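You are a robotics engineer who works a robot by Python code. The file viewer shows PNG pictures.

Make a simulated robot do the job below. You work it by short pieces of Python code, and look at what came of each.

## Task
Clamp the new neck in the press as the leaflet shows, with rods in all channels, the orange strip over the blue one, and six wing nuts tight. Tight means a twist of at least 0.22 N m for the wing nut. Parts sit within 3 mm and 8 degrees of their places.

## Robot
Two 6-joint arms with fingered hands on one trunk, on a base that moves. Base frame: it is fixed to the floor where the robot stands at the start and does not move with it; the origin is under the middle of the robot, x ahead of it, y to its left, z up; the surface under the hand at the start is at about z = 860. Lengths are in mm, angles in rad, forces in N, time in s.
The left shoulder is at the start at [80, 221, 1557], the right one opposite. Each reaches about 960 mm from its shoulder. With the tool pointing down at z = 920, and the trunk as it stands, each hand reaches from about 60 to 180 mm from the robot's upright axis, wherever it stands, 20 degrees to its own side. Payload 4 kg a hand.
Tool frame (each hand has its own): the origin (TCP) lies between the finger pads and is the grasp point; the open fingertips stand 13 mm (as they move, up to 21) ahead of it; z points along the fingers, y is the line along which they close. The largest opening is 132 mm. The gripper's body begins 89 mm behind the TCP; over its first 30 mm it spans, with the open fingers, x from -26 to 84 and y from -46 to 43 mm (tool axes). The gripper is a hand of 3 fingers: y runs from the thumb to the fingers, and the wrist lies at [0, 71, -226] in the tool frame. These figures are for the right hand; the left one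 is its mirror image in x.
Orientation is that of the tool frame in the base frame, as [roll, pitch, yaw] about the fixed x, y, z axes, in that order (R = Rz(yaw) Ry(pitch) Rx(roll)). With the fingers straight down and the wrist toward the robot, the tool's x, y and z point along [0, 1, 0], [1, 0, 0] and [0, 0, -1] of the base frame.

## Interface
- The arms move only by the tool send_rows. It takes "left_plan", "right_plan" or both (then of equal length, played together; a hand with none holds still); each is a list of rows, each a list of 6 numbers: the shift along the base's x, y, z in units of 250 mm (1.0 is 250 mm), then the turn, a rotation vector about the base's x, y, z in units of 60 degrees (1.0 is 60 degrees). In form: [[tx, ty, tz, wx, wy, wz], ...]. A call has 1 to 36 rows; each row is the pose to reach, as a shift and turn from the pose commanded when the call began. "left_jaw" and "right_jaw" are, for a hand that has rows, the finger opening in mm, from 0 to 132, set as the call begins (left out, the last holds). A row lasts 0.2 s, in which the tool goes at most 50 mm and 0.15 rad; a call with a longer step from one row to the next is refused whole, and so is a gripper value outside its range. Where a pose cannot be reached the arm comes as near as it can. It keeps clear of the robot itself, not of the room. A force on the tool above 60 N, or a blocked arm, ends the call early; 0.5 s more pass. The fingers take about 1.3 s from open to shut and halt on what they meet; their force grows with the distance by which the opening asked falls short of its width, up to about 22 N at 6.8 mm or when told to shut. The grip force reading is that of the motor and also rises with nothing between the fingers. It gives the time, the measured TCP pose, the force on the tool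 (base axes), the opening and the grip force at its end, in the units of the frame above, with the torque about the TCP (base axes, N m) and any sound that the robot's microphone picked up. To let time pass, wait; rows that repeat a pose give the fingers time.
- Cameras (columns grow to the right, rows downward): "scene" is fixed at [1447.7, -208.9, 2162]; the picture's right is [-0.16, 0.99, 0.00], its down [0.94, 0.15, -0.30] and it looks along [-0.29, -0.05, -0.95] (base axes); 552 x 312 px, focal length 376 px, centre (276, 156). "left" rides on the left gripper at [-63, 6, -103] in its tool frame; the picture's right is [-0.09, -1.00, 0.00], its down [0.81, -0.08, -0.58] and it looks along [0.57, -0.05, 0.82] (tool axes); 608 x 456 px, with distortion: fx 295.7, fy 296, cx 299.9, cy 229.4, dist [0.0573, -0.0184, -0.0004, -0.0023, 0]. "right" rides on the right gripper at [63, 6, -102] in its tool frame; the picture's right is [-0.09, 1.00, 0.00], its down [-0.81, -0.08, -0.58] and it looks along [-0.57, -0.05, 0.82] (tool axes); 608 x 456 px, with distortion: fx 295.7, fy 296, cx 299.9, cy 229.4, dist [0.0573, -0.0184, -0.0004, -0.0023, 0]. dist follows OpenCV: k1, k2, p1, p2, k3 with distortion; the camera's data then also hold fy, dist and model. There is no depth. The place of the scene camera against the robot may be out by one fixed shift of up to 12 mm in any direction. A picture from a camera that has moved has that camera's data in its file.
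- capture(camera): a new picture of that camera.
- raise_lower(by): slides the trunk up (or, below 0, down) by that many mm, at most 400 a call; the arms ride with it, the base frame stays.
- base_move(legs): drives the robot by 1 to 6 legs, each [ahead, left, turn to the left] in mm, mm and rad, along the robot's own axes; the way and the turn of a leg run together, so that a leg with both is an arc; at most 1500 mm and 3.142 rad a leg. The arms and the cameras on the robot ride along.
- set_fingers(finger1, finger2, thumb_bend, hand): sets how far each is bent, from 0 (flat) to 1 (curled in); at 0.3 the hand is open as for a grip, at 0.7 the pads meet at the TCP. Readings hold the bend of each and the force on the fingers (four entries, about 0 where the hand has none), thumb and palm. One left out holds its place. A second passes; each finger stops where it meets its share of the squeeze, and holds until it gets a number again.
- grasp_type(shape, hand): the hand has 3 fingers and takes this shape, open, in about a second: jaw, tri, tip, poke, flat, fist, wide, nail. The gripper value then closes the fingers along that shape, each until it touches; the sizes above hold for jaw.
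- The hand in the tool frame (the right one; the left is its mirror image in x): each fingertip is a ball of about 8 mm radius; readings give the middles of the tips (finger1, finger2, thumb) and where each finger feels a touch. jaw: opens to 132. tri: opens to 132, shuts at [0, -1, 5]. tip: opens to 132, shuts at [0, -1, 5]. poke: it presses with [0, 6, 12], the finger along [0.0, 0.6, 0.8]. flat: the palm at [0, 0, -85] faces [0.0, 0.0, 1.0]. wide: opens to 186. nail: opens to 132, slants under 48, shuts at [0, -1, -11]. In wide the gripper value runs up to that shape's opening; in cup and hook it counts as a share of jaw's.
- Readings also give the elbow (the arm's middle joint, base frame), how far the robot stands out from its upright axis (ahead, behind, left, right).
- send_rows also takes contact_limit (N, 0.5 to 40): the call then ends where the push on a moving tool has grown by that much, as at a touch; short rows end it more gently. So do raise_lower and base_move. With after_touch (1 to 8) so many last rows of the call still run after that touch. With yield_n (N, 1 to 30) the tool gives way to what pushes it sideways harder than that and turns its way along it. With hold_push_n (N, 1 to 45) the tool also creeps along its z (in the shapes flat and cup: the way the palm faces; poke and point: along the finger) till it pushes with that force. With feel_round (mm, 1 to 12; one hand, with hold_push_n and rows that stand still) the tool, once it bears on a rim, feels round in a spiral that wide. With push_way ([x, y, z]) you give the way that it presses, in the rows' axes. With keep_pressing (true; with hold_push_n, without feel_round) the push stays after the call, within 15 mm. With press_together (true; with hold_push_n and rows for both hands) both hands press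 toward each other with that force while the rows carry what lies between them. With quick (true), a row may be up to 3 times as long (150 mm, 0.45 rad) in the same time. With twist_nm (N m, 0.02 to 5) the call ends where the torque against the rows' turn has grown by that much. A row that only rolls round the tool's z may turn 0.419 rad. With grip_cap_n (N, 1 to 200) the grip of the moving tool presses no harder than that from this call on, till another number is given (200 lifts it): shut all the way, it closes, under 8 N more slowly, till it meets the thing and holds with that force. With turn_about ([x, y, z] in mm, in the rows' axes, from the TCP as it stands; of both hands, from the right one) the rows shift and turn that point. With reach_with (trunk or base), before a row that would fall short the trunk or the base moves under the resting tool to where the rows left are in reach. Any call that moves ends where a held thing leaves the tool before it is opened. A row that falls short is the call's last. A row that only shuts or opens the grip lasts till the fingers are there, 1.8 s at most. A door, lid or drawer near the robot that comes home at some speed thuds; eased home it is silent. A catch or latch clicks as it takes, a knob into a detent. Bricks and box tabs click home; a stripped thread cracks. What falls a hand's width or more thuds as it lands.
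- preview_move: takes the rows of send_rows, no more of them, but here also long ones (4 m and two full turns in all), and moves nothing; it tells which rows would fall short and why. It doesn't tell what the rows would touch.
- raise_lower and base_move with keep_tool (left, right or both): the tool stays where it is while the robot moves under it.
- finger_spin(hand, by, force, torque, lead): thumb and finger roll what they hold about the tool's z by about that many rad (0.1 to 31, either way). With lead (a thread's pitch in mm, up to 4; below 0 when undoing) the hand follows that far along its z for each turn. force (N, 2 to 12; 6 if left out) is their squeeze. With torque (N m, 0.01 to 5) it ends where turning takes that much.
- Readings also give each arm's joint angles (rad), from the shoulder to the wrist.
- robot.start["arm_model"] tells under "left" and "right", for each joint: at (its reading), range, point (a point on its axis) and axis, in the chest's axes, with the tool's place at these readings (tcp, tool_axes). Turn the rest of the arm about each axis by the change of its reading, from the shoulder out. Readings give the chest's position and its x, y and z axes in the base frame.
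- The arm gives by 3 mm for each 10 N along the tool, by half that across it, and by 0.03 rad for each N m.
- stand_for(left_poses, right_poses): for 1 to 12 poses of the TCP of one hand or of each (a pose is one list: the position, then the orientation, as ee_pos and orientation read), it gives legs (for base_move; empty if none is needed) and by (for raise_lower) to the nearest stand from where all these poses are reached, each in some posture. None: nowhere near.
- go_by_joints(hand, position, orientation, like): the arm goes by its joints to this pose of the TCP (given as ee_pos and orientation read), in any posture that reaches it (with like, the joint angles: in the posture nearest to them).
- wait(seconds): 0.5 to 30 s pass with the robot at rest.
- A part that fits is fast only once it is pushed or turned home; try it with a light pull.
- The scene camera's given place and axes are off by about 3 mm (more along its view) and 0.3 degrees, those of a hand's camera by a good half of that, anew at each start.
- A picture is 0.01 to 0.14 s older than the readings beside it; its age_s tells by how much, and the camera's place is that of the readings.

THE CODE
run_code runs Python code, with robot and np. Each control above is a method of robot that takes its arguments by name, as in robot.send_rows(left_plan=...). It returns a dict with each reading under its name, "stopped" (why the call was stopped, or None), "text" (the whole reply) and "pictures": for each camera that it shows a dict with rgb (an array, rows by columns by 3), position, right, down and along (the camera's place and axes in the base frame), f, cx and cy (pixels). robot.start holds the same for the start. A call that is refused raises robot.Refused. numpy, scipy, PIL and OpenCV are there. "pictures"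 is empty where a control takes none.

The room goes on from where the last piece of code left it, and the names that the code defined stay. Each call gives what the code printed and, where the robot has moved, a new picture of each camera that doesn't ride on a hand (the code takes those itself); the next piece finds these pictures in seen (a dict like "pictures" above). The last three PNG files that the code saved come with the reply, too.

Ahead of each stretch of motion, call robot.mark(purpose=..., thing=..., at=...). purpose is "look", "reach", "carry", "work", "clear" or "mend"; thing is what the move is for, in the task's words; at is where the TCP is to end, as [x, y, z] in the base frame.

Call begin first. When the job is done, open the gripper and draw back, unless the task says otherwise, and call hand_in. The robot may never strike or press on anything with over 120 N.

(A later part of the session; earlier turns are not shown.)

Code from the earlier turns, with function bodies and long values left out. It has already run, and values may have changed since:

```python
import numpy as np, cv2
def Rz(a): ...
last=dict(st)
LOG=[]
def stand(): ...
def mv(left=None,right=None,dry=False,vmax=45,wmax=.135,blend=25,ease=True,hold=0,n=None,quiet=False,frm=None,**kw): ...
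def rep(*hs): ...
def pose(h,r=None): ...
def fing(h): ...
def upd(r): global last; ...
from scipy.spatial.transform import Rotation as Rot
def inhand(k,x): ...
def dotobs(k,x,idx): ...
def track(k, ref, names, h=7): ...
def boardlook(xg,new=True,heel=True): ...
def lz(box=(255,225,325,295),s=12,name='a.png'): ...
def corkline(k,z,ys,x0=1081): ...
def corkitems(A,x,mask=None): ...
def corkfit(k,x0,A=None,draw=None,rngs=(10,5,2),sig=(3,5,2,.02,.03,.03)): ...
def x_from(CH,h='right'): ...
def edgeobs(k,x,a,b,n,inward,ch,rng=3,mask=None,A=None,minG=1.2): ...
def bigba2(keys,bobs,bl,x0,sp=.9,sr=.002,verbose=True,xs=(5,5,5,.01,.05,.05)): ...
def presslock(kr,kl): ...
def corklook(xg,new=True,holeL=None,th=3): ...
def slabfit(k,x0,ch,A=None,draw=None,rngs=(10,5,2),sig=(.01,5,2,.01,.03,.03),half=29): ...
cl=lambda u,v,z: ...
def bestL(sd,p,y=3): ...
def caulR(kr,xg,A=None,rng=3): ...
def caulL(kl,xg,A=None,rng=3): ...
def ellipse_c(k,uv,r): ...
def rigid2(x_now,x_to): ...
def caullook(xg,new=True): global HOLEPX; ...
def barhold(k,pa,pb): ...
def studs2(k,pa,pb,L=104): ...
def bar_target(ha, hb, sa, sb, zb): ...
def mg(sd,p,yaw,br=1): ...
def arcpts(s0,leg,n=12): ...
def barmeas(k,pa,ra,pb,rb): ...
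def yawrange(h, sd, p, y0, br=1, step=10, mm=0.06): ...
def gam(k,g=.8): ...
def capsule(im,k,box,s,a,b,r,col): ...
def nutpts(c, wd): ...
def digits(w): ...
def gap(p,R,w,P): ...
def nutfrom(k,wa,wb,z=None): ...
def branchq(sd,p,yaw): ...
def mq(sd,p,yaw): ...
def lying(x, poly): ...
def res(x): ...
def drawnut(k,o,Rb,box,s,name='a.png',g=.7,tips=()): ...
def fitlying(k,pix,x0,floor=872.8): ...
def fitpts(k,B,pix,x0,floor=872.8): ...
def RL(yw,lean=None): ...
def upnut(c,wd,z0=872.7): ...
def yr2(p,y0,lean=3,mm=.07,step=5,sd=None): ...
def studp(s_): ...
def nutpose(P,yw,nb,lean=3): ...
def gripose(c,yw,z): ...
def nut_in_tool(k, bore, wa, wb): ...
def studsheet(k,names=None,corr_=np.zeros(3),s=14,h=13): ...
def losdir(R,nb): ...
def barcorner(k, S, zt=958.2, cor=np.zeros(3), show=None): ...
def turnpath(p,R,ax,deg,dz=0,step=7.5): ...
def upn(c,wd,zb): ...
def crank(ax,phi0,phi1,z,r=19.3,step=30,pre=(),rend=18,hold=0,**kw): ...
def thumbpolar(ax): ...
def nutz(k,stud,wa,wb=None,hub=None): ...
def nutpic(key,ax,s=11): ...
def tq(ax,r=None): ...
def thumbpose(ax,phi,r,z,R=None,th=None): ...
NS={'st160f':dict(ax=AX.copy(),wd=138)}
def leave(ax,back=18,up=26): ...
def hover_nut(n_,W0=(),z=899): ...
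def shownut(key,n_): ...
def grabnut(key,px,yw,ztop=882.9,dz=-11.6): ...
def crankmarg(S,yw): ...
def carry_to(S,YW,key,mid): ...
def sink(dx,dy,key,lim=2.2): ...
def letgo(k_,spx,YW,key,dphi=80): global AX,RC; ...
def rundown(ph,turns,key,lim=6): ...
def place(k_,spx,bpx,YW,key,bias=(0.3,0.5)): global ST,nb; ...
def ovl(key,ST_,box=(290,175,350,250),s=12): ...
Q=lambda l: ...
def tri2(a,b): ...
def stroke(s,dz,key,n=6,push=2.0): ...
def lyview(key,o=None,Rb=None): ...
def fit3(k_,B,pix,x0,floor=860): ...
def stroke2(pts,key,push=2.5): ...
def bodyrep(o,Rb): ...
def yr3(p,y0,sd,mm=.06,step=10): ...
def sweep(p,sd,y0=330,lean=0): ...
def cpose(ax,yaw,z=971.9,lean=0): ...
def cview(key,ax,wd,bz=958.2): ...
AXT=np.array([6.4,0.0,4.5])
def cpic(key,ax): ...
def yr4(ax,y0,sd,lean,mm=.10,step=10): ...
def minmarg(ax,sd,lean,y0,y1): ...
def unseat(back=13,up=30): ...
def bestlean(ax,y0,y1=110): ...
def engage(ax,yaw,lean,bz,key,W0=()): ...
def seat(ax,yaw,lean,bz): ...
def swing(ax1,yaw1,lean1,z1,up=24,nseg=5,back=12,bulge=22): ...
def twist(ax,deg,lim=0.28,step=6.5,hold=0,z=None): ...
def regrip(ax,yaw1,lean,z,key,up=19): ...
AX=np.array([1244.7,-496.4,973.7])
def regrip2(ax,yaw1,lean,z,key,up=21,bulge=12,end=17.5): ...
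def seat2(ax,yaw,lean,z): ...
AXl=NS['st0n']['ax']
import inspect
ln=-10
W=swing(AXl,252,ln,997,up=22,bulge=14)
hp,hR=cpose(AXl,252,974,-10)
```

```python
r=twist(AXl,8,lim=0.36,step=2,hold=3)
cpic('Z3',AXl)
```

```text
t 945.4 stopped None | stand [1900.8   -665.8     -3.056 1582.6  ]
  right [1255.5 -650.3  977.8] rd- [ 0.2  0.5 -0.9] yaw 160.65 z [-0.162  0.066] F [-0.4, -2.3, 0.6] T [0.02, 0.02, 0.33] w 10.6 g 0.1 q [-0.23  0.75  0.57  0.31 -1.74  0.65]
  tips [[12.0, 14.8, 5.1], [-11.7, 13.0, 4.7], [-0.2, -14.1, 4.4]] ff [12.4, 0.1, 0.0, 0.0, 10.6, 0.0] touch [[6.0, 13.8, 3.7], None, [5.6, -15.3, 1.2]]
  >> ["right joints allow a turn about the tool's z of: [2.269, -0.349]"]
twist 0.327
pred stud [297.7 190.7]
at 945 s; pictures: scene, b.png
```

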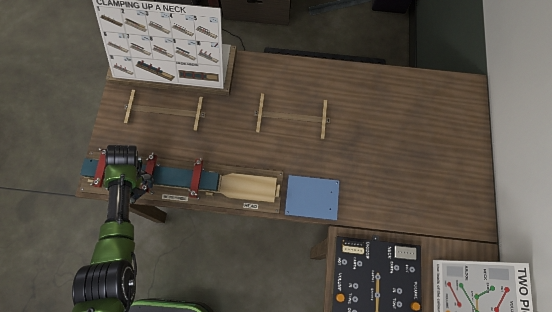

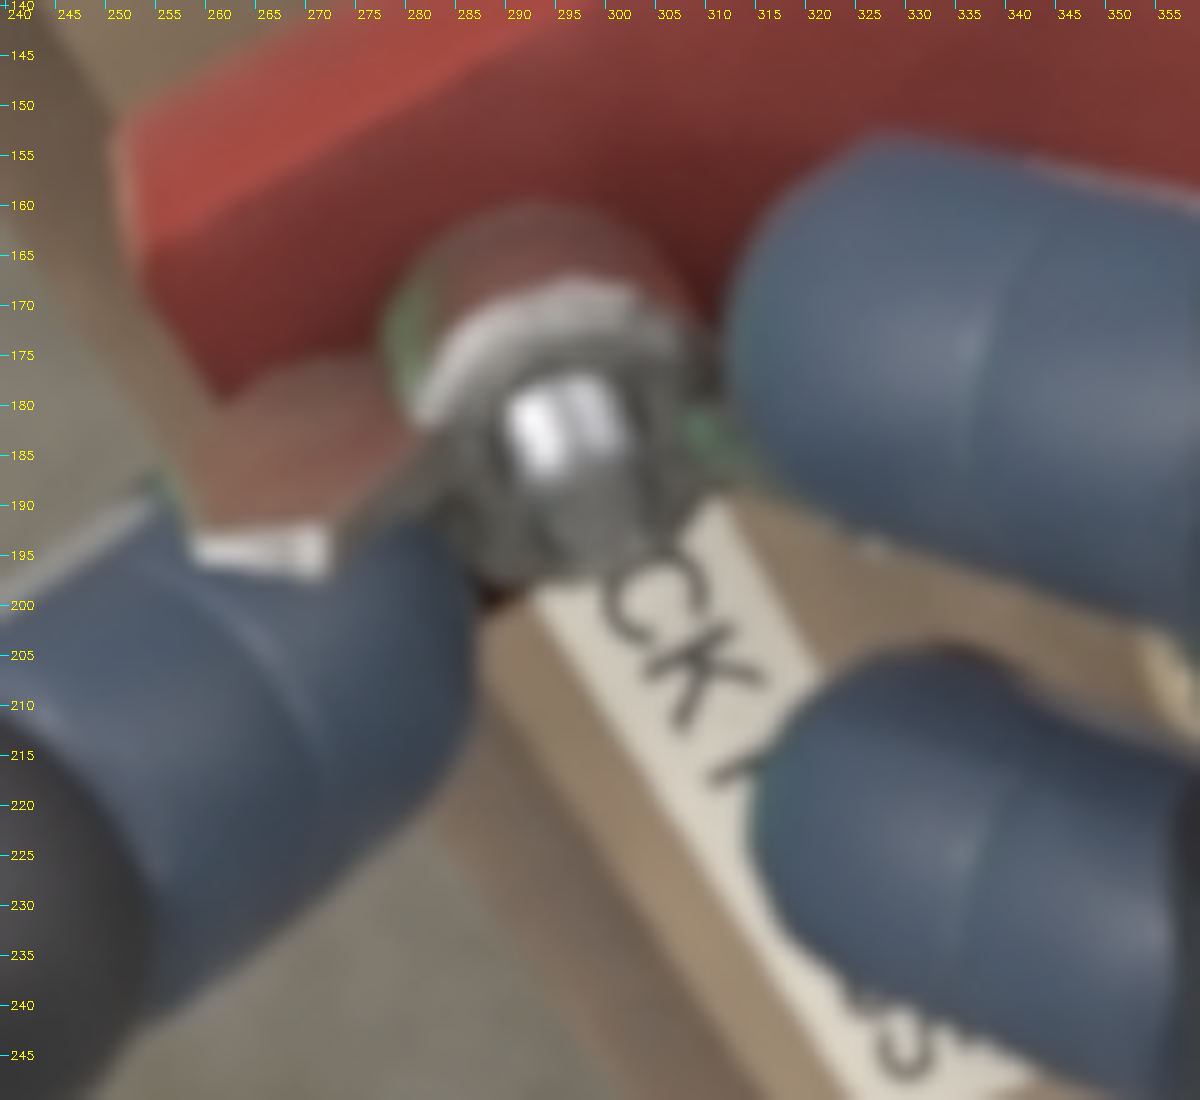

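```python
r=twist(AXl,4,lim=0.2,step=2,hold=3)
NS['st0n']['tq']=tq(AXl)
cpic('Z4',AXl)
print([l for l in r['text'].split('\n') if 'sound' in l.lower() or 'heard' in l.lower()])
```

```text
t 946.5 stopped None | stand [1900.5   -665.6     -3.056 1582.6  ]
  right [1256.6 -651.   978. ] rd- [ 0.   0.3 -1. ] yaw 156.92 z [-0.155  0.08 ] F [-2.4, -0.4, -0.7] T [0.1, 0.01, 0.32] w 10.4 g 0.1 q [-0.23  0.74  0.59  0.33 -1.74  0.71]
  tips [[12.0, 14.8, 5.1], [-11.7, 13.0, 4.7], [-0.2, -14.1, 4.4]] ff [12.7, 0.1, 0.0, 0.0, 10.8, 0.1] touch [[5.8, 14.8, 4.0], None, [5.6, -12.9, 1.9]]
  >> ["right joints allow a turn about the tool's z of: [2.094, -0.349]"]
twist 0.331
pred stud [299.6 190.7]
[]
at 947 s; pictures: scene, b.png
```

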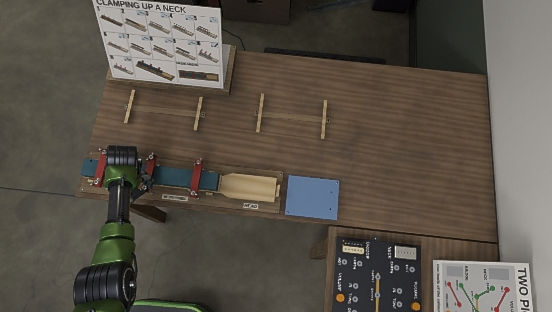

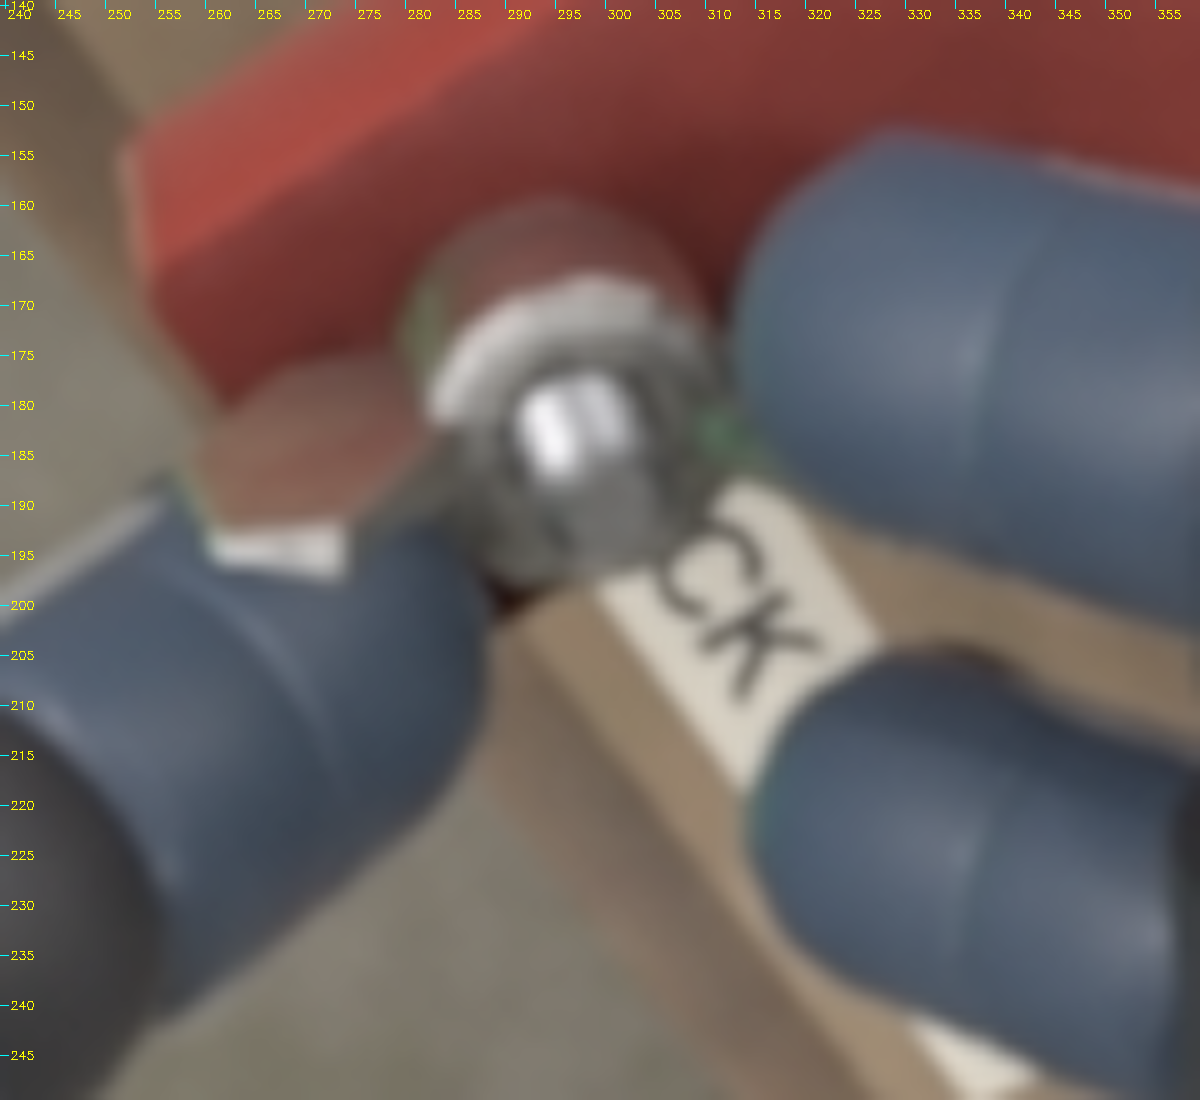

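```python
NS['st0n']['wd']=153
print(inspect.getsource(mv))
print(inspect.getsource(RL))
AX=NS['st0f']['ax']
for ln in (-14,-10,-5,0,5):
    U=unseat(12,22)
    hp,hR=cpose(AX,174,974,ln)
    print('lean',ln)
    try:
        mv(right=U+[(hp+[0,0,24],hR),(hp+[0,0,19],hR),(hp,hR),cpose(AX,145,974,ln)],dry=True,blend=3)
    except Exception as e: print('err',e)
```

```text
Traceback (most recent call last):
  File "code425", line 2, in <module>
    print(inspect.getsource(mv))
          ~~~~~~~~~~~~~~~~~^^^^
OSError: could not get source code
at 947 s; pictures: none, as the robot has not moved
```

```python
AX=NS['st0f']['ax']
for ln in (-14,-10,-5,0,5):
    U=unseat(12,22)
    hp,hR=cpose(AX,174,974,ln)
    print('lean',ln)
    try:
        mv(right=U+[(hp+[0,0,24],hR),(hp+[0,0,19],hR),(hp,hR),cpose(AX,145,974,ln)],dry=True,blend=3)
    except Exception as e: print('err',e)
print(last['text'])
```

```text
lean -14
  plan right n 10 minmarg 0.21 maxdq 0.19 elbowz 1336 err 65.6 q end [-0.21  0.82  0.53  0.32 -1.64  0.87] elbow [1470. -551. 1433.]
right hand would fall short: row 4, 5, 6, 7, 8, 9, 10 (row 4: the arm is stretched; short by 42.0 mm and 0.052 rad; the last pose is in reach with the trunk moved by -150.0 mm; with reach_with the robot looks for a place from which the rows are in reach)
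right fingertips at the last pose, as now bent (base frame): [[1134.0, -659.0, 977.0], [1149.0, -640.0, 977.0], [1163.0, -665.0, 972.0]]
dry ok False
lean -10
  plan right n 10 minmarg 0.00 maxdq 0.32 elbowz 1336 err 84.7 q end [-0.19  1.07  0.03  0.37 -1.45  0.77] elbow [1511. -533. 1357.]
right hand would fall short: row 3, 4, 5, 6, 7, 8, 9, 10 (row 3: the arm is stretched; short by 4.0 mm and 0.0 rad; the last pose is in reach with the trunk moved by -200.0 mm; with reach_with the robot looks for a place from which the rows are in reach)
right fingertips at the last pose, as now bent (base frame): [[1134.0, -659.0, 976.0], [1149.0, -640.0, 976.0], [1163.0, -665.0, 972.0]]
dry ok False
lean -5
  plan right n 10 minmarg 0.01 maxdq 0.49 elbowz 1336 err 102.2 q end [-0.16  1.07  0.05  0.41 -1.53  0.74] elbow [1510. -526. 1356.]
right hand would fall short: row 3, 4, 5, 6, 7, 8, 9, 10 (row 3: the arm is stretched; short by 12.0 mm and 0.017 rad; the last pose is in reach with the trunk moved by -300.0 mm; with reach_with the robot looks for a place from which the rows are in reach)
right fingertips at the last pose, as now bent (base frame): [[1134.0, -658.0, 975.0], [1148.0, -639.0, 975.0], [1163.0, -665.0, 974.0]]
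dry ok False
lean 0
  plan right n 10 minmarg 0.10 maxdq 0.40 elbowz 1336 err 119.6 q end [-0.14  1.02  0.14  0.45 -1.64  0.74] elbow [1518. -518. 1343.]
right hand would fall short: row 3, 4, 5, 6, 7, 8, 9, 10 (row 3: the arm is stretched; short by 17.0 mm and 0.017 rad; no clear posture reaches the last pose from here; it does with the base 200.0 mm ahead and 0.0 to the left; with reach_with the robot looks for a place from which the rows are in reach)
right fingertips at the last pose, as now bent (base frame): [[1134.0, -658.0, 974.0], [1148.0, -639.0, 974.0], [1163.0, -665.0, 975.0]]
dry ok False
lean 5
  plan right n 11 minmarg 0.00 maxdq 0.25 elbowz 1336 err 123.9 q end [-0.12  0.83  0.53  0.5  -1.9   0.82] elbow [1462. -524. 1437.]
right hand would fall short: row 4, 5, 6, 7, 8, 9, 10, 11 (row 4: the arm is stretched; short by 40.0 mm and 0.105 rad; no clear posture reaches the last pose from here; it does with the base 200.0 mm ahead and 0.0 to the left; with reach_with the robot looks for a place from which the rows are in reach)
right fingertips at the last pose, as now bent (base frame): [[1134.0, -658.0, 973.0], [1148.0, -640.0, 973.0], [1163.0, -665.0, 976.0]]
dry ok False
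clock: 946.5
left_ee_pos: [1606.0, -1093.0, 1196.9]
left_orientation: [-3.14, 0.009, -3.053]
left_force: [-0.6, 0.1, 0.0]
left_mean force: [-0.09, -0.08, -0.06]
left_torque: [0.01, 0.0, -0.03]
left_width: 69.0
left_finger_force: 0.0
left_shape: jaw
left_bend: [0.49, 0.49, 0.49]
left_finger forces: [0.0, 0.0, 0.0, 0.0, 0.1, 0.1]
left_fingertips: [[-12.4, 42.5, 4.5], [12.2, 43.3, 5.0], [-0.2, -43.5, 3.9]]
left_joint angles: [0.405, -0.079, 0.0, 2.449, -0.698, -1.957, -2.384]
left_elbow: [1834.3, -896.4, 1202.8]
right_ee_pos: [1256.6, -650.7, 977.0]
right_orientation: [2.968, 0.014, -1.978]
right_force: [-2.4, -0.4, -0.7]
right_mean force: [-2.32, -0.61, 0.2]
right_torque: [0.1, 0.01, 0.32]
right_width: 10.4
right_finger_force: 0.1
right_shape: jaw
right_bend: [0.66, 0.67, 0.67]
right_finger forces: [12.7, 0.1, 0.0, 0.0, 10.8, 0.1]
right_fingertips: [[12.0, 14.8, 5.1], [-11.7, 13.0, 4.7], [-0.2, -14.1, 4.4]]
right_touch: [[5.8, 14.8, 4.0], -, [5.6, -12.9, 1.9]]
right_joint angles: [-0.234, 0.744, 0.0, 0.59, 0.333, -1.735, 0.714]
right_elbow: [1537.4, -540.4, 1333.3]
right joints allow a turn about the tool's z of: [2.094, -0.349]
trunk travel left (down, up): [-835.0, 5.0]
robot x, y, heading: [1902.9, -665.1, -3.056]
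stands out: [729.0, 290.0, 475.0, 306.0]
chest position: [1900.5, -665.6, 1582.6]
chest axes: [[-0.9964, -0.0851, -0.0029], [0.0851, -0.9964, -0.0007], [-0.0028, -0.001, 1.0]]
at 947 s; pictures: scene
```

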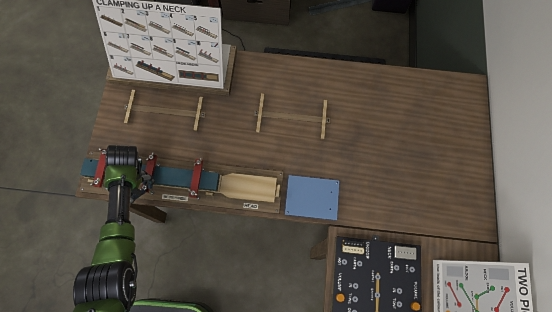

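```python
AX=NS['st-160n']['ax']
for ln in (-14,-10,-5):
    U=unseat(12,22)
    hp,hR=cpose(AX,168,974,ln)
    print('lean',ln)
    try:
        mv(right=U+[(hp+[0,0,24],hR),(hp+[0,0,19],hR),(hp,hR),cpose(AX,138,974,ln)],dry=True,blend=3)
    except Exception as e: print('err',e)
sd=stand();print(sd)
```

```text
lean -14
  plan right n 12 minmarg 0.17 maxdq 0.31 elbowz 1333 err 33.3 q end [-0.49  0.8   0.53  0.42 -1.47  1.23] elbow [1514. -637. 1424.]
right hand would fall short: row 5, 6, 7, 8, 9, 10, 11, 12 (row 5: the arm is stretched; short by 6.0 mm and 0.0 rad; the last pose is in reach with the trunk moved by -50.0 mm; with reach_with the robot looks for a place from which the rows are in reach)
right fingertips at the last pose, as now bent (base frame): [[1247.0, -811.0, 977.0], [1264.0, -794.0, 977.0], [1275.0, -820.0, 972.0]]
dry ok False
lean -10
  plan right n 12 minmarg 0.17 maxdq 0.21 elbowz 1336 err 43.8 q end [-0.46  0.8   0.53  0.48 -1.5   1.21] elbow [1509. -630. 1425.]
right hand would fall short: row 5, 6, 7, 8, 9, 10, 11, 12 (row 5: the arm is stretched; short by 27.0 mm and 0.0 rad; the last pose is in reach with the trunk moved by -100.0 mm; with reach_with the robot looks for a place from which the rows are in reach)
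right fingertips at the last pose, as now bent (base frame): [[1247.0, -811.0, 976.0], [1264.0, -794.0, 976.0], [1275.0, -821.0, 972.0]]
dry ok False
lean -5
  plan right n 12 minmarg 0.15 maxdq 0.39 elbowz 1336 err 55.1 q end [-0.43  0.76  0.62  0.55 -1.58  1.2 ] elbow [1510. -618. 1411.]
right hand would fall short: row 4, 5, 6, 7, 8, 9, 10, 11, 12 (row 4: the arm is stretched; short by 3.0 mm and 0.0 rad; the last pose is in reach with the trunk moved by -100.0 mm; with reach_with the robot looks for a place from which the rows are in reach)
right fingertips at the last pose, as now bent (base frame): [[1246.0, -810.0, 975.0], [1263.0, -794.0, 975.0], [1275.0, -821.0, 974.0]]
dry ok False
(1900.5, -665.6, np.float64(-3.0563919489489195), 1582.6)
at 947 s; pictures: scene
```

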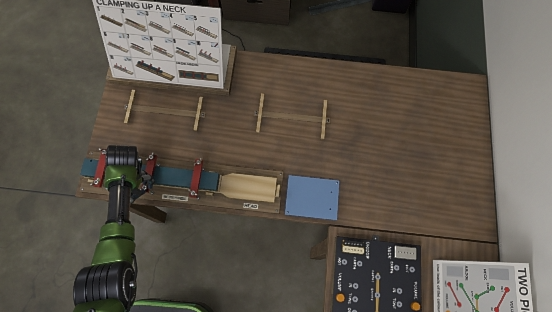

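```python
import linecache
ks=[k for k in linecache.cache if str(k).startswith('code')]
print(ks[-60:])
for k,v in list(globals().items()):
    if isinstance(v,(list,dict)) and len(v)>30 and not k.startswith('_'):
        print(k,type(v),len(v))
```

```text
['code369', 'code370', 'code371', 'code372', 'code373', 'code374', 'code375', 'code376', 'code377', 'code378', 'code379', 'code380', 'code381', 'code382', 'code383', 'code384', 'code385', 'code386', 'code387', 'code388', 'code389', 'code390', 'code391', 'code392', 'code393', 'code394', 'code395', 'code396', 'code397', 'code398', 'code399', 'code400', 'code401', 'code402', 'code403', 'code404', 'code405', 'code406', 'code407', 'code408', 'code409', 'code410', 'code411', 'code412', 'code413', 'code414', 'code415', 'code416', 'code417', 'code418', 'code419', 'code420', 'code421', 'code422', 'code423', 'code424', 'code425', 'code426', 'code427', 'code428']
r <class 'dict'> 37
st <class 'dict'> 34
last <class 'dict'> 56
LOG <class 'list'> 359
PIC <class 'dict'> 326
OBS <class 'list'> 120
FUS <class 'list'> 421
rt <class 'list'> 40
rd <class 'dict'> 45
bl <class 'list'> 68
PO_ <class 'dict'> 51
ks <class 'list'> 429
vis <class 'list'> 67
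at 947 s; pictures: none, as the robot has not moved
```

```python
print(type(LOG[-1]))
for e in LOG[-75:]:
    try:
        if isinstance(e,dict):
            o=e['right_orientation'];R=Rot.from_euler('xyz',o).as_matrix() if 'Rot' in globals() else None
            from scipy.spatial.transform import Rotation as _R
            R=_R.from_euler('xyz',o).as_matrix()
            print(e.get('clock'),np.round(e['right_ee_pos']),'yaw %.0f'%(np.degrees(np.arctan2(R[1,1],R[0,1]))%360),'lean %.0f'%(-np.degrees(np.arcsin(R[2,1]))),'Tz',e['right_torque'][2],'w',e['right_width'],e.get('robot x, y, heading'),e.get('chest position')[2],str(e.get('stopped'))[:40])
        else: print(str(e)[:250])
    except Exception as ex: print('x',ex)
```

```text
<class 'dict'>
698.1 [1016. -400.  907.] yaw 308 lean 0 Tz -0.01 w 96.1 [1667.3, -684.1, -3.054] 1507.5 None
700.9 [1062. -366.  899.] yaw 228 lean -0 Tz -0.04 w 94.0 [1667.3, -684.1, -3.054] 1506.7 None
703.5 [1063. -366.  886.] yaw 228 lean -0 Tz 0.0 w 93.8 [1667.3, -684.2, -3.054] 1506.7 stopped in row 10 (right hand): the forc
705.4 [1057. -373.  884.] yaw 228 lean -0 Tz 0.01 w 93.8 [1667.3, -684.2, -3.054] 1506.7 None
707.4 [1067. -356.  894.] yaw 234 lean 0 Tz -0.01 w 91.0 [1667.3, -684.1, -3.054] 1506.7 None
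709.7 [1064. -360.  890.] yaw 234 lean 0 Tz 0.04 w 91.1 [1667.3, -684.1, -3.054] 1506.7 stopped in row 8 (right hand): the force
711.7 [1060. -366.  887.] yaw 234 lean 0 Tz -0.03 w 91.1 [1667.3, -684.1, -3.054] 1506.7 None
713.8 [1054. -372.  886.] yaw 234 lean 0 Tz -0.01 w 91.1 [1667.3, -684.2, -3.054] 1506.7 None
715.5 [1051. -378.  883.] yaw 234 lean 0 Tz -0.01 w 91.3 [1667.3, -684.1, -3.054] 1506.7 None
717.8 [1044. -388.  896.] yaw 234 lean 0 Tz 0.01 w 91.0 [1667.3, -684.1, -3.054] 1506.7 None
720.9 [1007. -401.  886.] yaw 316 lean 5 Tz -0.02 w 26.4 [1667.3, -684.1, -3.054] 1506.7 None
723.3 [1006. -400.  859.] yaw 316 lean 5 Tz 0.02 w 26.8 [1667.3, -684.1, -3.054] 1506.7 stopped in row 8 (right hand): the force
724.4 [1006. -400.  858.] yaw 316 lean 5 Tz -0.02 w 15.0 [1667.3, -684.1, -3.054] 1506.7 None
726.0 [1006. -400.  933.] yaw 316 lean 5 Tz 0.03 w 14.4 [1667.3, -684.1, -3.054] 1583.0 None
730.1 [1158. -823.  990.] yaw 316 lean 2 Tz 0.0 w 13.9 [1667.3, -684.1, -3.054] 1582.9 None
731.5 [1149. -814.  977.] yaw 316 lean 2 Tz -0.01 w 13.9 [1667.3, -684.1, -3.054] 1582.9 None
734.4 [1150. -816.  962.] yaw 316 lean 2 Tz 0.0 w 14.0 [1667.3, -684.1, -3.054] 1582.9 stopped in row 12 (right hand): the forc
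736.5 [1150. -816.  986.] yaw 316 lean 2 Tz 0.0 w 29.5 [1667.3, -684.1, -3.054] 1582.9 None
737.7 [1183. -871.  998.] yaw 316 lean -0 Tz 0.0 w 90.0 [1667.3, -684.2, -3.054] 1582.9 None
753.4 [1201. -843.  979.] yaw 316 lean -0 Tz 0.01 w 90.2 [1667.3, -684.1, -3.054] 1582.9 None
758.8 [1199. -844.  983.] yaw 317 lean -0 Tz 0.01 w 89.1 [1667.3, -684.0, -3.054] 1582.4 stopped in row 17 (right hand): the forc
761.9 [1216. -854.  977.] yaw 316 lean 0 Tz -0.25 w 82.5 [1667.4, -684.2, -3.054] 1582.9 None
764.0 [1208. -848. 1007.] yaw 317 lean -0 Tz -0.03 w 90.1 [1667.2, -684.1, -3.054] 1583.0 None
764.9 [1208. -848. 1008.] yaw 317 lean -0 Tz -0.01 w 131.4 [1667.3, -684.2, -3.054] 1583.0 None
767.8 [1160. -828.  997.] yaw 21 lean 0 Tz 0.03 w 10.2 [1667.3, -684.1, -3.054] 1583.1 None
769.5 [1159. -827.  977.] yaw 21 lean 0 Tz 0.03 w 10.7 [1667.3, -684.1, -3.054] 1583.1 None
775.1 [1151. -824.  976.] yaw 291 lean 0 Tz 0.24 w 10.4 [1667.3, -684.1, -3.054] 1583.0 None
777.4 [1151. -819.  977.] yaw 250 lean 0 Tz 0.44 w 9.7 [1667.3, -684.1, -3.054] 1583.0 stopped in row 8 (right hand): the torqu
779.2 [1152. -821. 1001.] yaw 262 lean 0 Tz 0.02 w 9.8 [1667.3, -684.2, -3.054] 1583.0 None
781.7 [1163. -850. 1005.] yaw 322 lean -0 Tz -0.01 w 90.6 [1667.3, -684.1, -3.054] 1583.1 None
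783.9 [1290. -838. 1004.] yaw 322 lean -0 Tz -0.07 w 90.6 [1799.5, -671.6, -3.051] 1582.3 None
786.6 [1313. -834.  981.] yaw 322 lean -0 Tz 0.0 w 89.0 [1799.6, -671.6, -3.051] 1582.1 stopped in row 7 (right hand): the force
787.9 [1317. -841.  980.] yaw 322 lean -0 Tz -0.15 w 90.3 [1799.6, -671.6, -3.051] 1582.4 None
789.4 [1310. -835. 1006.] yaw 322 lean -0 Tz 0.02 w 89.2 [1799.6, -671.7, -3.051] 1582.2 None
792.4 [1263. -822.  998.] yaw 27 lean -6 Tz -0.01 w 11.1 [1799.6, -671.6, -3.051] 1582.2 None
794.0 [1263. -822.  977.] yaw 27 lean -6 Tz -0.02 w 11.1 [1799.6, -671.6, -3.051] 1582.3 None
802.2 [1265. -811.  975.] yaw 163 lean -6 Tz 0.13 w 11.2 [1799.6, -671.6, -3.051] 1582.8 None
803.5 [1266. -811.  976.] yaw 149 lean -6 Tz 0.47 w 10.5 [1799.6, -671.6, -3.051] 1582.8 stopped in row 5 (right hand): the torqu
805.1 [1263. -811. 1000.] yaw 160 lean -6 Tz -0.04 w 10.5 [1799.6, -671.6, -3.051] 1582.8 None
811.2 [1148. -667.  997.] yaw 3 lean -10 Tz -0.02 w 10.7 [1799.6, -671.6, -3.051] 1582.8 None
812.9 [1148. -668.  978.] yaw 3 lean -10 Tz 0.01 w 10.7 [1799.6, -671.6, -3.051] 1582.9 None
816.0 [1137. -666.  978.] yaw 296 lean -10 Tz 0.13 w 10.1 [1799.7, -671.6, -3.051] 1583.2 stopped in row 12 (right hand): the torq
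817.6 [1144. -666.  980.] yaw 299 lean -9 Tz -0.03 w 10.4 [1799.6, -671.6, -3.051] 1583.3 None
825.4 [1154. -664.  978.] yaw 69 lean -10 Tz 0.1 w 10.7 [1799.6, -671.6, -3.051] 1581.2 None
827.3 [1151. -668.  980.] yaw 37 lean -10 Tz 0.03 w 10.1 [1799.6, -671.6, -3.051] 1581.2 None
834.1 [1144. -657.  999.] yaw 231 lean -9 Tz 0.01 w 11.3 [1799.6, -671.6, -3.051] 1581.2 None
836.0 [1142. -657.  979.] yaw 230 lean -9 Tz 0.03 w 11.3 [1799.6, -671.6, -3.051] 1581.2 None
843.2 [1151. -667.  978.] yaw 37 lean -9 Tz 0.1 w 11.2 [1799.6, -671.6, -3.051] 1582.5 None
849.2 [1145. -659.  999.] yaw 230 lean -9 Tz 0.03 w 10.7 [1799.6, -671.6, -3.051] 1582.6 None
851.6 [1144. -656.  978.] yaw 231 lean -9 Tz -0.03 w 10.7 [1799.6, -671.6, -3.051] 1582.6 None
855.3 [1153. -656.  979.] yaw 156 lean -10 Tz 0.41 w 9.0 [1799.6, -671.6, -3.051] 1582.7 stopped in row 17 (right hand): the torq
856.9 [1152. -654. 1000.] yaw 167 lean -10 Tz -0.02 w 10.8 [1799.6, -671.6, -3.051] 1582.6 None
863.0 [1137. -508.  998.] yaw 340 lean -5 Tz 0.0 w 10.8 [1799.6, -671.6, -3.051] 1582.0 None
864.6 [1136. -508.  978.] yaw 332 lean -5 Tz -0.02 w 10.9 [1799.6, -671.6, -3.051] 1582.0 None
871.5 [1138. -497.  978.] yaw 214 lean -5 Tz 0.14 w 10.1 [1799.6, -671.6, -3.051] 1582.5 stopped in row 23 (right hand): the torq
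876.4 [1141. -496.  977.] yaw 182 lean -4 Tz 0.19 w 11.1 [1799.6, -671.6, -3.051] 1581.9 stopped in row 10 (right hand): the torq
879.8 [1144. -496.  978.] yaw 154 lean -4 Tz 0.16 w 9.0 [1799.6, -671.6, -3.051] 1582.1 stopped in row 11 (right hand): the torq
882.6 [1144. -498.  977.] yaw 147 lean -4 Tz 0.45 w 10.1 [1799.6, -671.6, -3.051] 1582.0 None
884.5 [1144. -495. 1005.] yaw 158 lean -4 Tz -0.02 w 10.9 [1799.6, -671.6, -3.051] 1581.1 None
886.6 [1247. -484. 1005.] yaw 158 lean -4 Tz -0.02 w 11.0 [1902.7, -665.2, -3.056] 1581.5 None
888.2 [1248. -490.  994.] yaw 178 lean -3 Tz -0.01 w 11.0 [1902.9, -665.2, -3.056] 1582.4 None
890.5 [1246. -491.  978.] yaw 178 lean -3 Tz 0.0 w 11.0 [1902.9, -665.2, -3.056] 1582.4 None
897.4 [1248. -503.  980.] yaw 18 lean -4 Tz 0.12 w 11.0 [1902.9, -665.2, -3.056] 1582.4 None
904.3 [1240. -490.  995.] yaw 211 lean -3 Tz -0.01 w 10.5 [1902.9, -665.1, -3.056] 1582.4 None
905.8 [1241. -491.  977.] yaw 211 lean -4 Tz 0.0 w 10.5 [1902.9, -665.1, -3.056] 1582.4 None
914.4 [1247. -502.  978.] yaw 19 lean -4 Tz 0.16 w 9.8 [1902.9, -665.1, -3.056] 1581.4 None
920.4 [1242. -490.  997.] yaw 213 lean -3 Tz 0.03 w 10.2 [1902.9, -665.1, -3.056] 1582.1 None
922.4 [1240. -490.  976.] yaw 213 lean -4 Tz -0.02 w 10.2 [1902.9, -665.1, -3.056] 1582.1 None
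928.5 [1251. -499.  977.] yaw 73 lean -3 Tz 0.45 w 10.8 [1902.9, -665.1, -3.056] 1581.6 stopped in row 29 (right hand): the torq
930.3 [1251. -498. 1000.] yaw 84 lean -4 Tz -0.03 w 9.6 [1902.9, -665.1, -3.056] 1581.6 None
935.6 [1246. -653.  997.] yaw 252 lean -10 Tz 0.01 w 9.9 [1902.9, -665.1, -3.056] 1582.6 None
938.1 [1249. -654.  977.] yaw 252 lean -10 Tz -0.01 w 9.9 [1902.9, -665.1, -3.056] 1582.6 None
943.0 [1255. -650.  978.] yaw 168 lean -10 Tz 0.14 w 10.4 [1902.9, -665.2, -3.056] 1582.6 stopped in row 17 (right hand): the torq
945.4 [1256. -650.  977.] yaw 161 lean -10 Tz 0.33 w 10.6 [1902.9, -665.2, -3.056] 1582.6 None
946.5 [1257. -651.  977.] yaw 157 lean -10 Tz 0.32 w 10.4 [1902.9, -665.1, -3.056] 1582.6 None
at 947 s; pictures: none, as the robot has not moved
```

```python
AX=NS['st0f']['ax']
hp,hR=cpose(AX,174,974,-10)
robot.mark(purpose='reach',thing='wing nut',at=[float(v) for v in hp])
U=unseat(12,26)
mv(right=U,vmax=9,blend=2);fing('right')
p,R=pose('right');c=p+R@AXT;print('c',c, 'need',AX-c)
sd=stand();d=Rz(sd[2])[:2,:2].T@(AX-c)[:2];print('leg',d)
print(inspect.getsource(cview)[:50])
```

```text
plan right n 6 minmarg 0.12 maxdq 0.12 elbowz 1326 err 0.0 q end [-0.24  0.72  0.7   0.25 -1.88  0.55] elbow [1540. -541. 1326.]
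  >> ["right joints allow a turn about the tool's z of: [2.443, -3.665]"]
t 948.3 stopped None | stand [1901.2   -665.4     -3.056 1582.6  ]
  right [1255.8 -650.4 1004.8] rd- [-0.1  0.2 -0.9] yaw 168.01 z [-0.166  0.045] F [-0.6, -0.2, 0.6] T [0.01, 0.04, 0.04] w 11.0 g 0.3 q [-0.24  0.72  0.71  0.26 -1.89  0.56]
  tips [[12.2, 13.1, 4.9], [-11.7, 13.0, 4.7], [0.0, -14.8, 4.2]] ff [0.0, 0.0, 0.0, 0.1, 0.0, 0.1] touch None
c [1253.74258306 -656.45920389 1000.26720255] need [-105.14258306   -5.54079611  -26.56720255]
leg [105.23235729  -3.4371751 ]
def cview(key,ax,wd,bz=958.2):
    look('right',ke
at 948 s; pictures: scene
```

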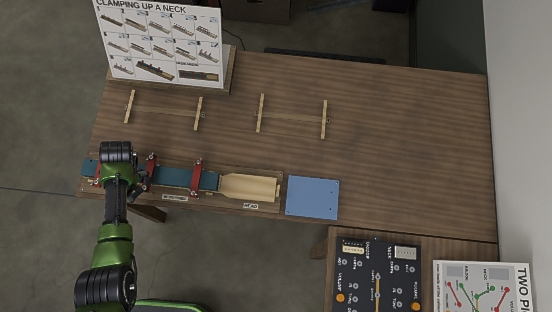

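```python
r=upd(robot.base_move(legs=[[105,-3,0]]));rep('right')
mv(right=[(hp+[0,0,19],hR)],hold=1,vmax=8)
cview('Z5',AX,152,957.5)
```

```text
t 950.5 stopped None | stand [1798.2   -671.      -3.056 1581.7  ]
  right [1152.5 -656.2 1005.6] rd- [-0.7 -0.2  0. ] yaw 168.06 z [-0.168  0.046] F [0.0, 0.2, 0.4] T [0.01, 0.01, 0.0] w 10.6 g 0.2 q [-0.24  0.72  0.72  0.26 -1.89  0.56]
  plan right n 3 minmarg 0.13 maxdq 0.06 elbowz 1328 err 0.0 q end [-0.24  0.75  0.64  0.22 -1.86  0.44] elbow [1432. -547. 1332.]
  >> ["right joints allow a turn about the tool's z of: [2.443, -3.491]"]
t 951.5 stopped None | stand [1794.4   -671.6     -3.056 1582.8  ]
  right [1147.9 -655.5  997.2] rd- [ 0.4  1.  -0.3] yaw 174.04 z [-0.171  0.02 ] F [0.2, 0.2, 0.0] T [0.04, 0.01, -0.03] w 10.6 g 0.0 q [-0.24  0.74  0.65  0.22 -1.87  0.44]
pred stud [287.  172.4]
at 952 s; pictures: scene, a.png
```

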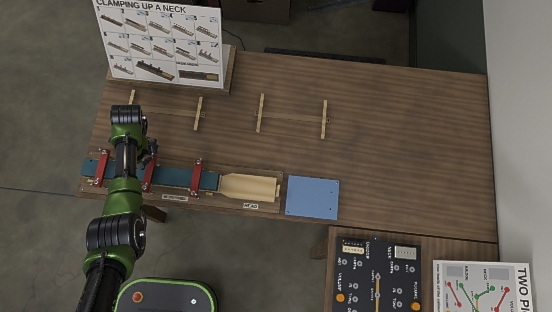

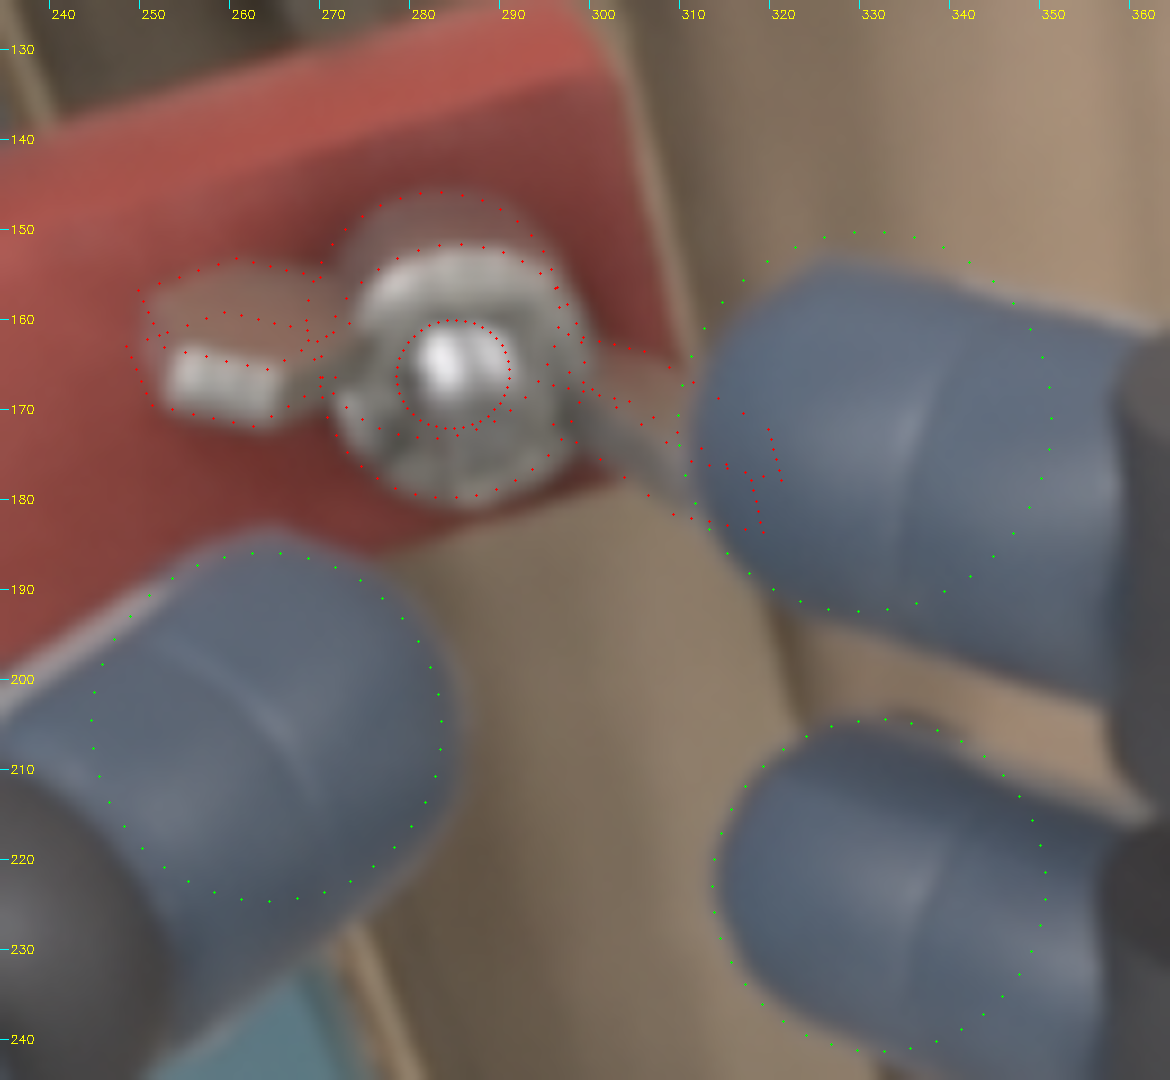

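```python
robot.mark(purpose='work',thing='wing nut',at=[float(v) for v in hp])
seat2(AX,174,-10,974)
if last['stopped'] is None:
    r=twist(AX,60,lim=0.30,step=3,z=974)
    cpic('Z6',AX)
```

```text
>> ["right joints allow a turn about the tool's z of: [2.443, -3.491]"]
t 953.1 stopped None | stand [1794.8   -671.6     -3.056 1582.8  ]
  right [1150.7 -656.   978.2] rd- [-0.2  0.4  0.1] yaw 174.04 z [-0.171  0.019] F [0.9, 0.0, 0.2] T [0.04, -0.02, 0.01] w 10.6 g 0.1 q [-0.24  0.78  0.52  0.22 -1.78  0.42]
  tips [[12.2, 13.1, 4.9], [-11.7, 13.0, 4.7], [0.0, -14.8, 4.2]] ff [0.0, 0.1, 0.1, 0.0, 0.0, 0.0] touch None
t 955.1 stopped stopped in row 8 (right hand): the torque grew by the amount asked; the commanded pose is now the measured one | stand [1794.5   -671.9     -3.056 1582.8  ]
  right [1152.6 -656.3  978. ] rd- [ 1.3  0.8 -0.3] yaw 156.72 z [-0.158  0.069] F [0.3, 1.1, -0.9] T [0.05, -0.08, 0.33] w 10.6 g 0.1 q [-0.23  0.73  0.61  0.34 -1.74  0.71]
  tips [[11.8, 14.4, 4.5], [-11.7, 13.0, 4.7], [0.6, -14.3, 4.4]] ff [11.8, 0.0, 0.0, 0.0, 12.1, 0.1] touch [[6.7, 15.0, 3.4], None, [5.5, -15.4, 3.2]]
  >> ["right joints allow a turn about the tool's z of: [2.094, -0.349]", 'stopped in row 8 (right hand): the torque grew by the amount asked; the commanded pose is now the measured one']
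twist 0.333
pred stud [300.  189.5]
at 955 s; pictures: scene, b.png
```

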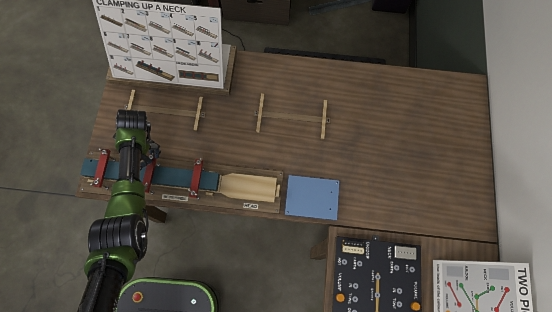

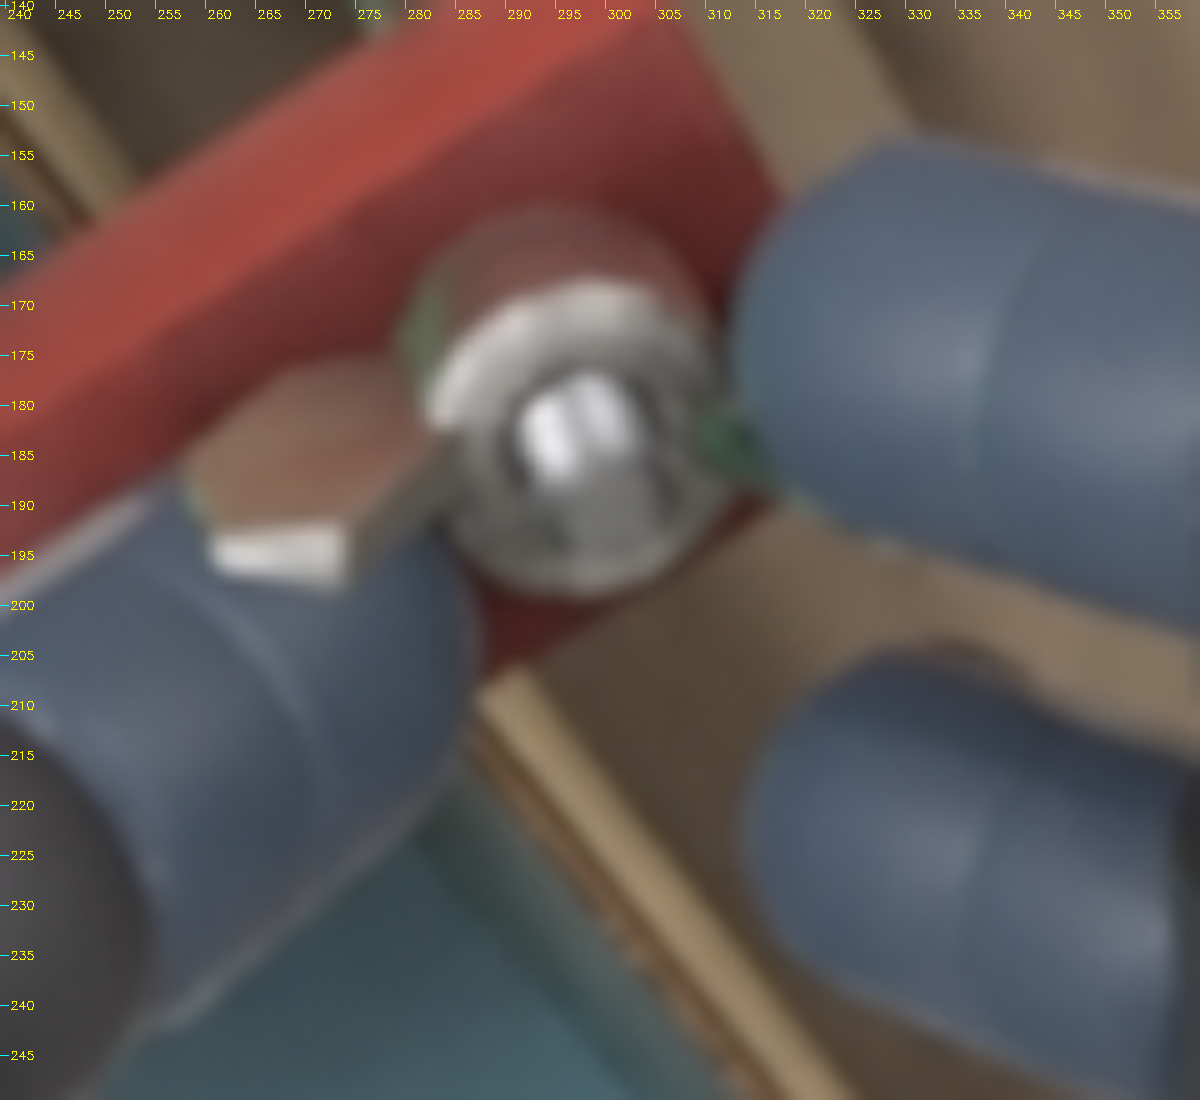

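```python
NS['st0f']['tq2']=tq(AX)
U=unseat(12,30)
best=None
for tgt,yw,ln in [((1330,-640,1150),170,-25),((1300,-640,1130),170,-25),((1350,-620,1160),175,-30),((1380,-600,1150),180,-35)]:
    P=np.array(tgt,float);mid=U[1][0]+(P-U[1][0])*[.3,.3,.5]
    print(tgt,yw,ln)
    try: mv(right=U+[(mid,RL((yw+169)/2,(ln-10)/2)),(P,RL(yw,ln))],dry=True,blend=10)
    except Exception as e: print('err',e)
```

```text
(1330, -640, 1150) 170 -25
  plan right n 9 minmarg 0.00 maxdq 0.35 elbowz 1216 err 133.1 q end [-0.41  0.13  2.13  0.25 -2.01  0.85] elbow [1618. -500. 1216.]
right hand would fall short: row 4, 5, 6, 7, 8, 9 (row 4: joint 5 at its end (1 is at the shoulder); short by 34.0 mm and 0.052 rad; no clear posture reaches the last pose from here; it does with the tool turned by [-0.262, 0.419, 0.157] rad about the base axes; with reach_with the robot looks for a place from which the rows are in reach)
right fingertips at the last pose, as now bent (base frame): [[1313.0, -650.0, 1151.0], [1318.0, -626.0, 1151.0], [1340.0, -643.0, 1140.0]]
dry ok False
(1300, -640, 1130) 170 -25
  plan right n 8 minmarg 0.00 maxdq 0.37 elbowz 1219 err 105.0 q end [-0.38  0.17  1.99  0.22 -2.01  0.78] elbow [1606. -503. 1219.]
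right hand would fall short: row 4, 5, 6, 7, 8 (row 4: joint 5 at its end (1 is at the shoulder); short by 37.0 mm and 0.052 rad; no clear posture reaches the last pose from here; it does with the base -141.0 mm ahead and -141.0 to the left; it does with the tool turned by [-0.262, 0.419, 0.157] rad about the base axes; with reach_with the robot looks for a place from which the rows are in reach)
right fingertips at the last pose, as now bent (base frame): [[1283.0, -650.0, 1131.0], [1288.0, -626.0, 1131.0], [1310.0, -643.0, 1120.0]]
dry ok False
(1350, -620, 1160) 175 -30
  plan right n 10 minmarg 0.00 maxdq 0.34 elbowz 1209 err 131.2 q end [-0.42  0.03  2.28  0.15 -2.01  0.7 ] elbow [1653. -482. 1209.]
right hand would fall short: row 4, 5, 6, 7, 8, 9, 10 (row 4: joint 5 at its end (1 is at the shoulder); short by 27.0 mm and 0.052 rad; no clear posture reaches the last pose from here; it does with the base -300.0 mm ahead and 0.0 to the left; it does with the tool turned by [-0.279, 0.401, 0.175] rad about the base axes; with reach_with the robot looks for a place from which the rows are in reach)
right fingertips at the last pose, as now bent (base frame): [[1334.0, -631.0, 1162.0], [1337.0, -607.0, 1162.0], [1360.0, -622.0, 1149.0]]
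dry ok False
(1380, -600, 1150) 180 -35
  plan right n 10 minmarg 0.00 maxdq 0.38 elbowz 1206 err 88.2 q end [-0.44 -0.15  2.37  0.06 -2.01  0.56] elbow [1710. -450. 1206.]
right hand would fall short: row 4, 5, 6, 7, 8, 9, 10 (row 4: joint 5 at its end (1 is at the shoulder); short by 36.0 mm and 0.087 rad; no clear posture reaches the last pose from here; it does with the base -300.0 mm ahead and 0.0 to the left; it does with the tool turned by [-0.157, 0.192, 0.105] rad about the base axes; with reach_with the robot looks for a place from which the rows are in reach)
right fingertips at the last pose, as now bent (base frame): [[1365.0, -612.0, 1154.0], [1366.0, -588.0, 1153.0], [1389.0, -601.0, 1138.0]]
dry ok False
at 955 s; pictures: scene
```

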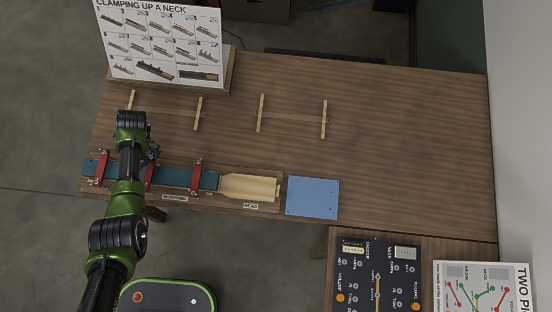

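```python
for tgt,yw,ln in [((1160,-650,1100),170,-40),((1200,-650,1100),170,-48),((1250,-640,1120),172,-58),((1150,-650,1080),170,-32)]:
    P=np.array(tgt,float);mid=U[1][0]+(P-U[1][0])*[.2,.2,.4]
    print(tgt,yw,ln)
    try: mv(right=U+[(mid,RL((yw+169)/2,(ln-10)/2)),(P,RL(yw,ln))],dry=True,blend=10)
    except Exception as e: print('err',e)
```

```text
(1160, -650, 1100) 170 -40
  plan right n 8 minmarg 0.06 maxdq 0.29 elbowz 1240 err 0.0 q end [-0.35  0.33  1.58 -0.   -1.91  0.61] elbow [1553. -525. 1240.]
dry ok True
(1200, -650, 1100) 170 -48
  plan right n 9 minmarg 0.07 maxdq 0.30 elbowz 1219 err 0.0 q end [-0.43  0.17  1.76 -0.09 -1.82  0.66] elbow [1609. -507. 1219.]
dry ok True
(1250, -640, 1120) 172 -58
  plan right n 10 minmarg 0.07 maxdq 0.33 elbowz 1207 err 0.0 q end [-0.52 -0.03  1.99 -0.21 -1.72  0.69] elbow [1675. -473. 1207.]
dry ok True
(1150, -650, 1080) 170 -32
  plan right n 7 minmarg 0.05 maxdq 0.27 elbowz 1256 err 0.0 q end [-0.31  0.42  1.42  0.08 -1.95  0.59] elbow [1523. -530. 1256.]
dry ok True
at 955 s; pictures: scene
```

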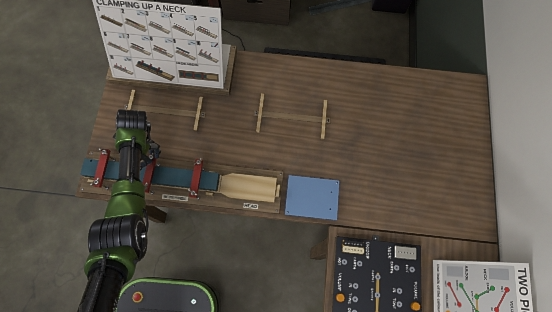

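```python
P=np.array([1320.,-625,1150]);RP=RL(175,-66)
m1=(np.array([1168.,-654,1052]),RL(170,-28));m2=(np.array([1235.,-642,1112]),RL(172,-52))
ok=mv(right=U+[m1,m2,(P,RP)],dry=True,blend=10)
print(ok)
```

```text
plan right n 11 minmarg 0.05 maxdq 0.35 elbowz 1206 err 0.0 q end [-0.66 -0.26  2.23 -0.33 -1.64  0.75] elbow [1740. -417. 1211.]
dry ok True
None
at 955 s; pictures: scene
```

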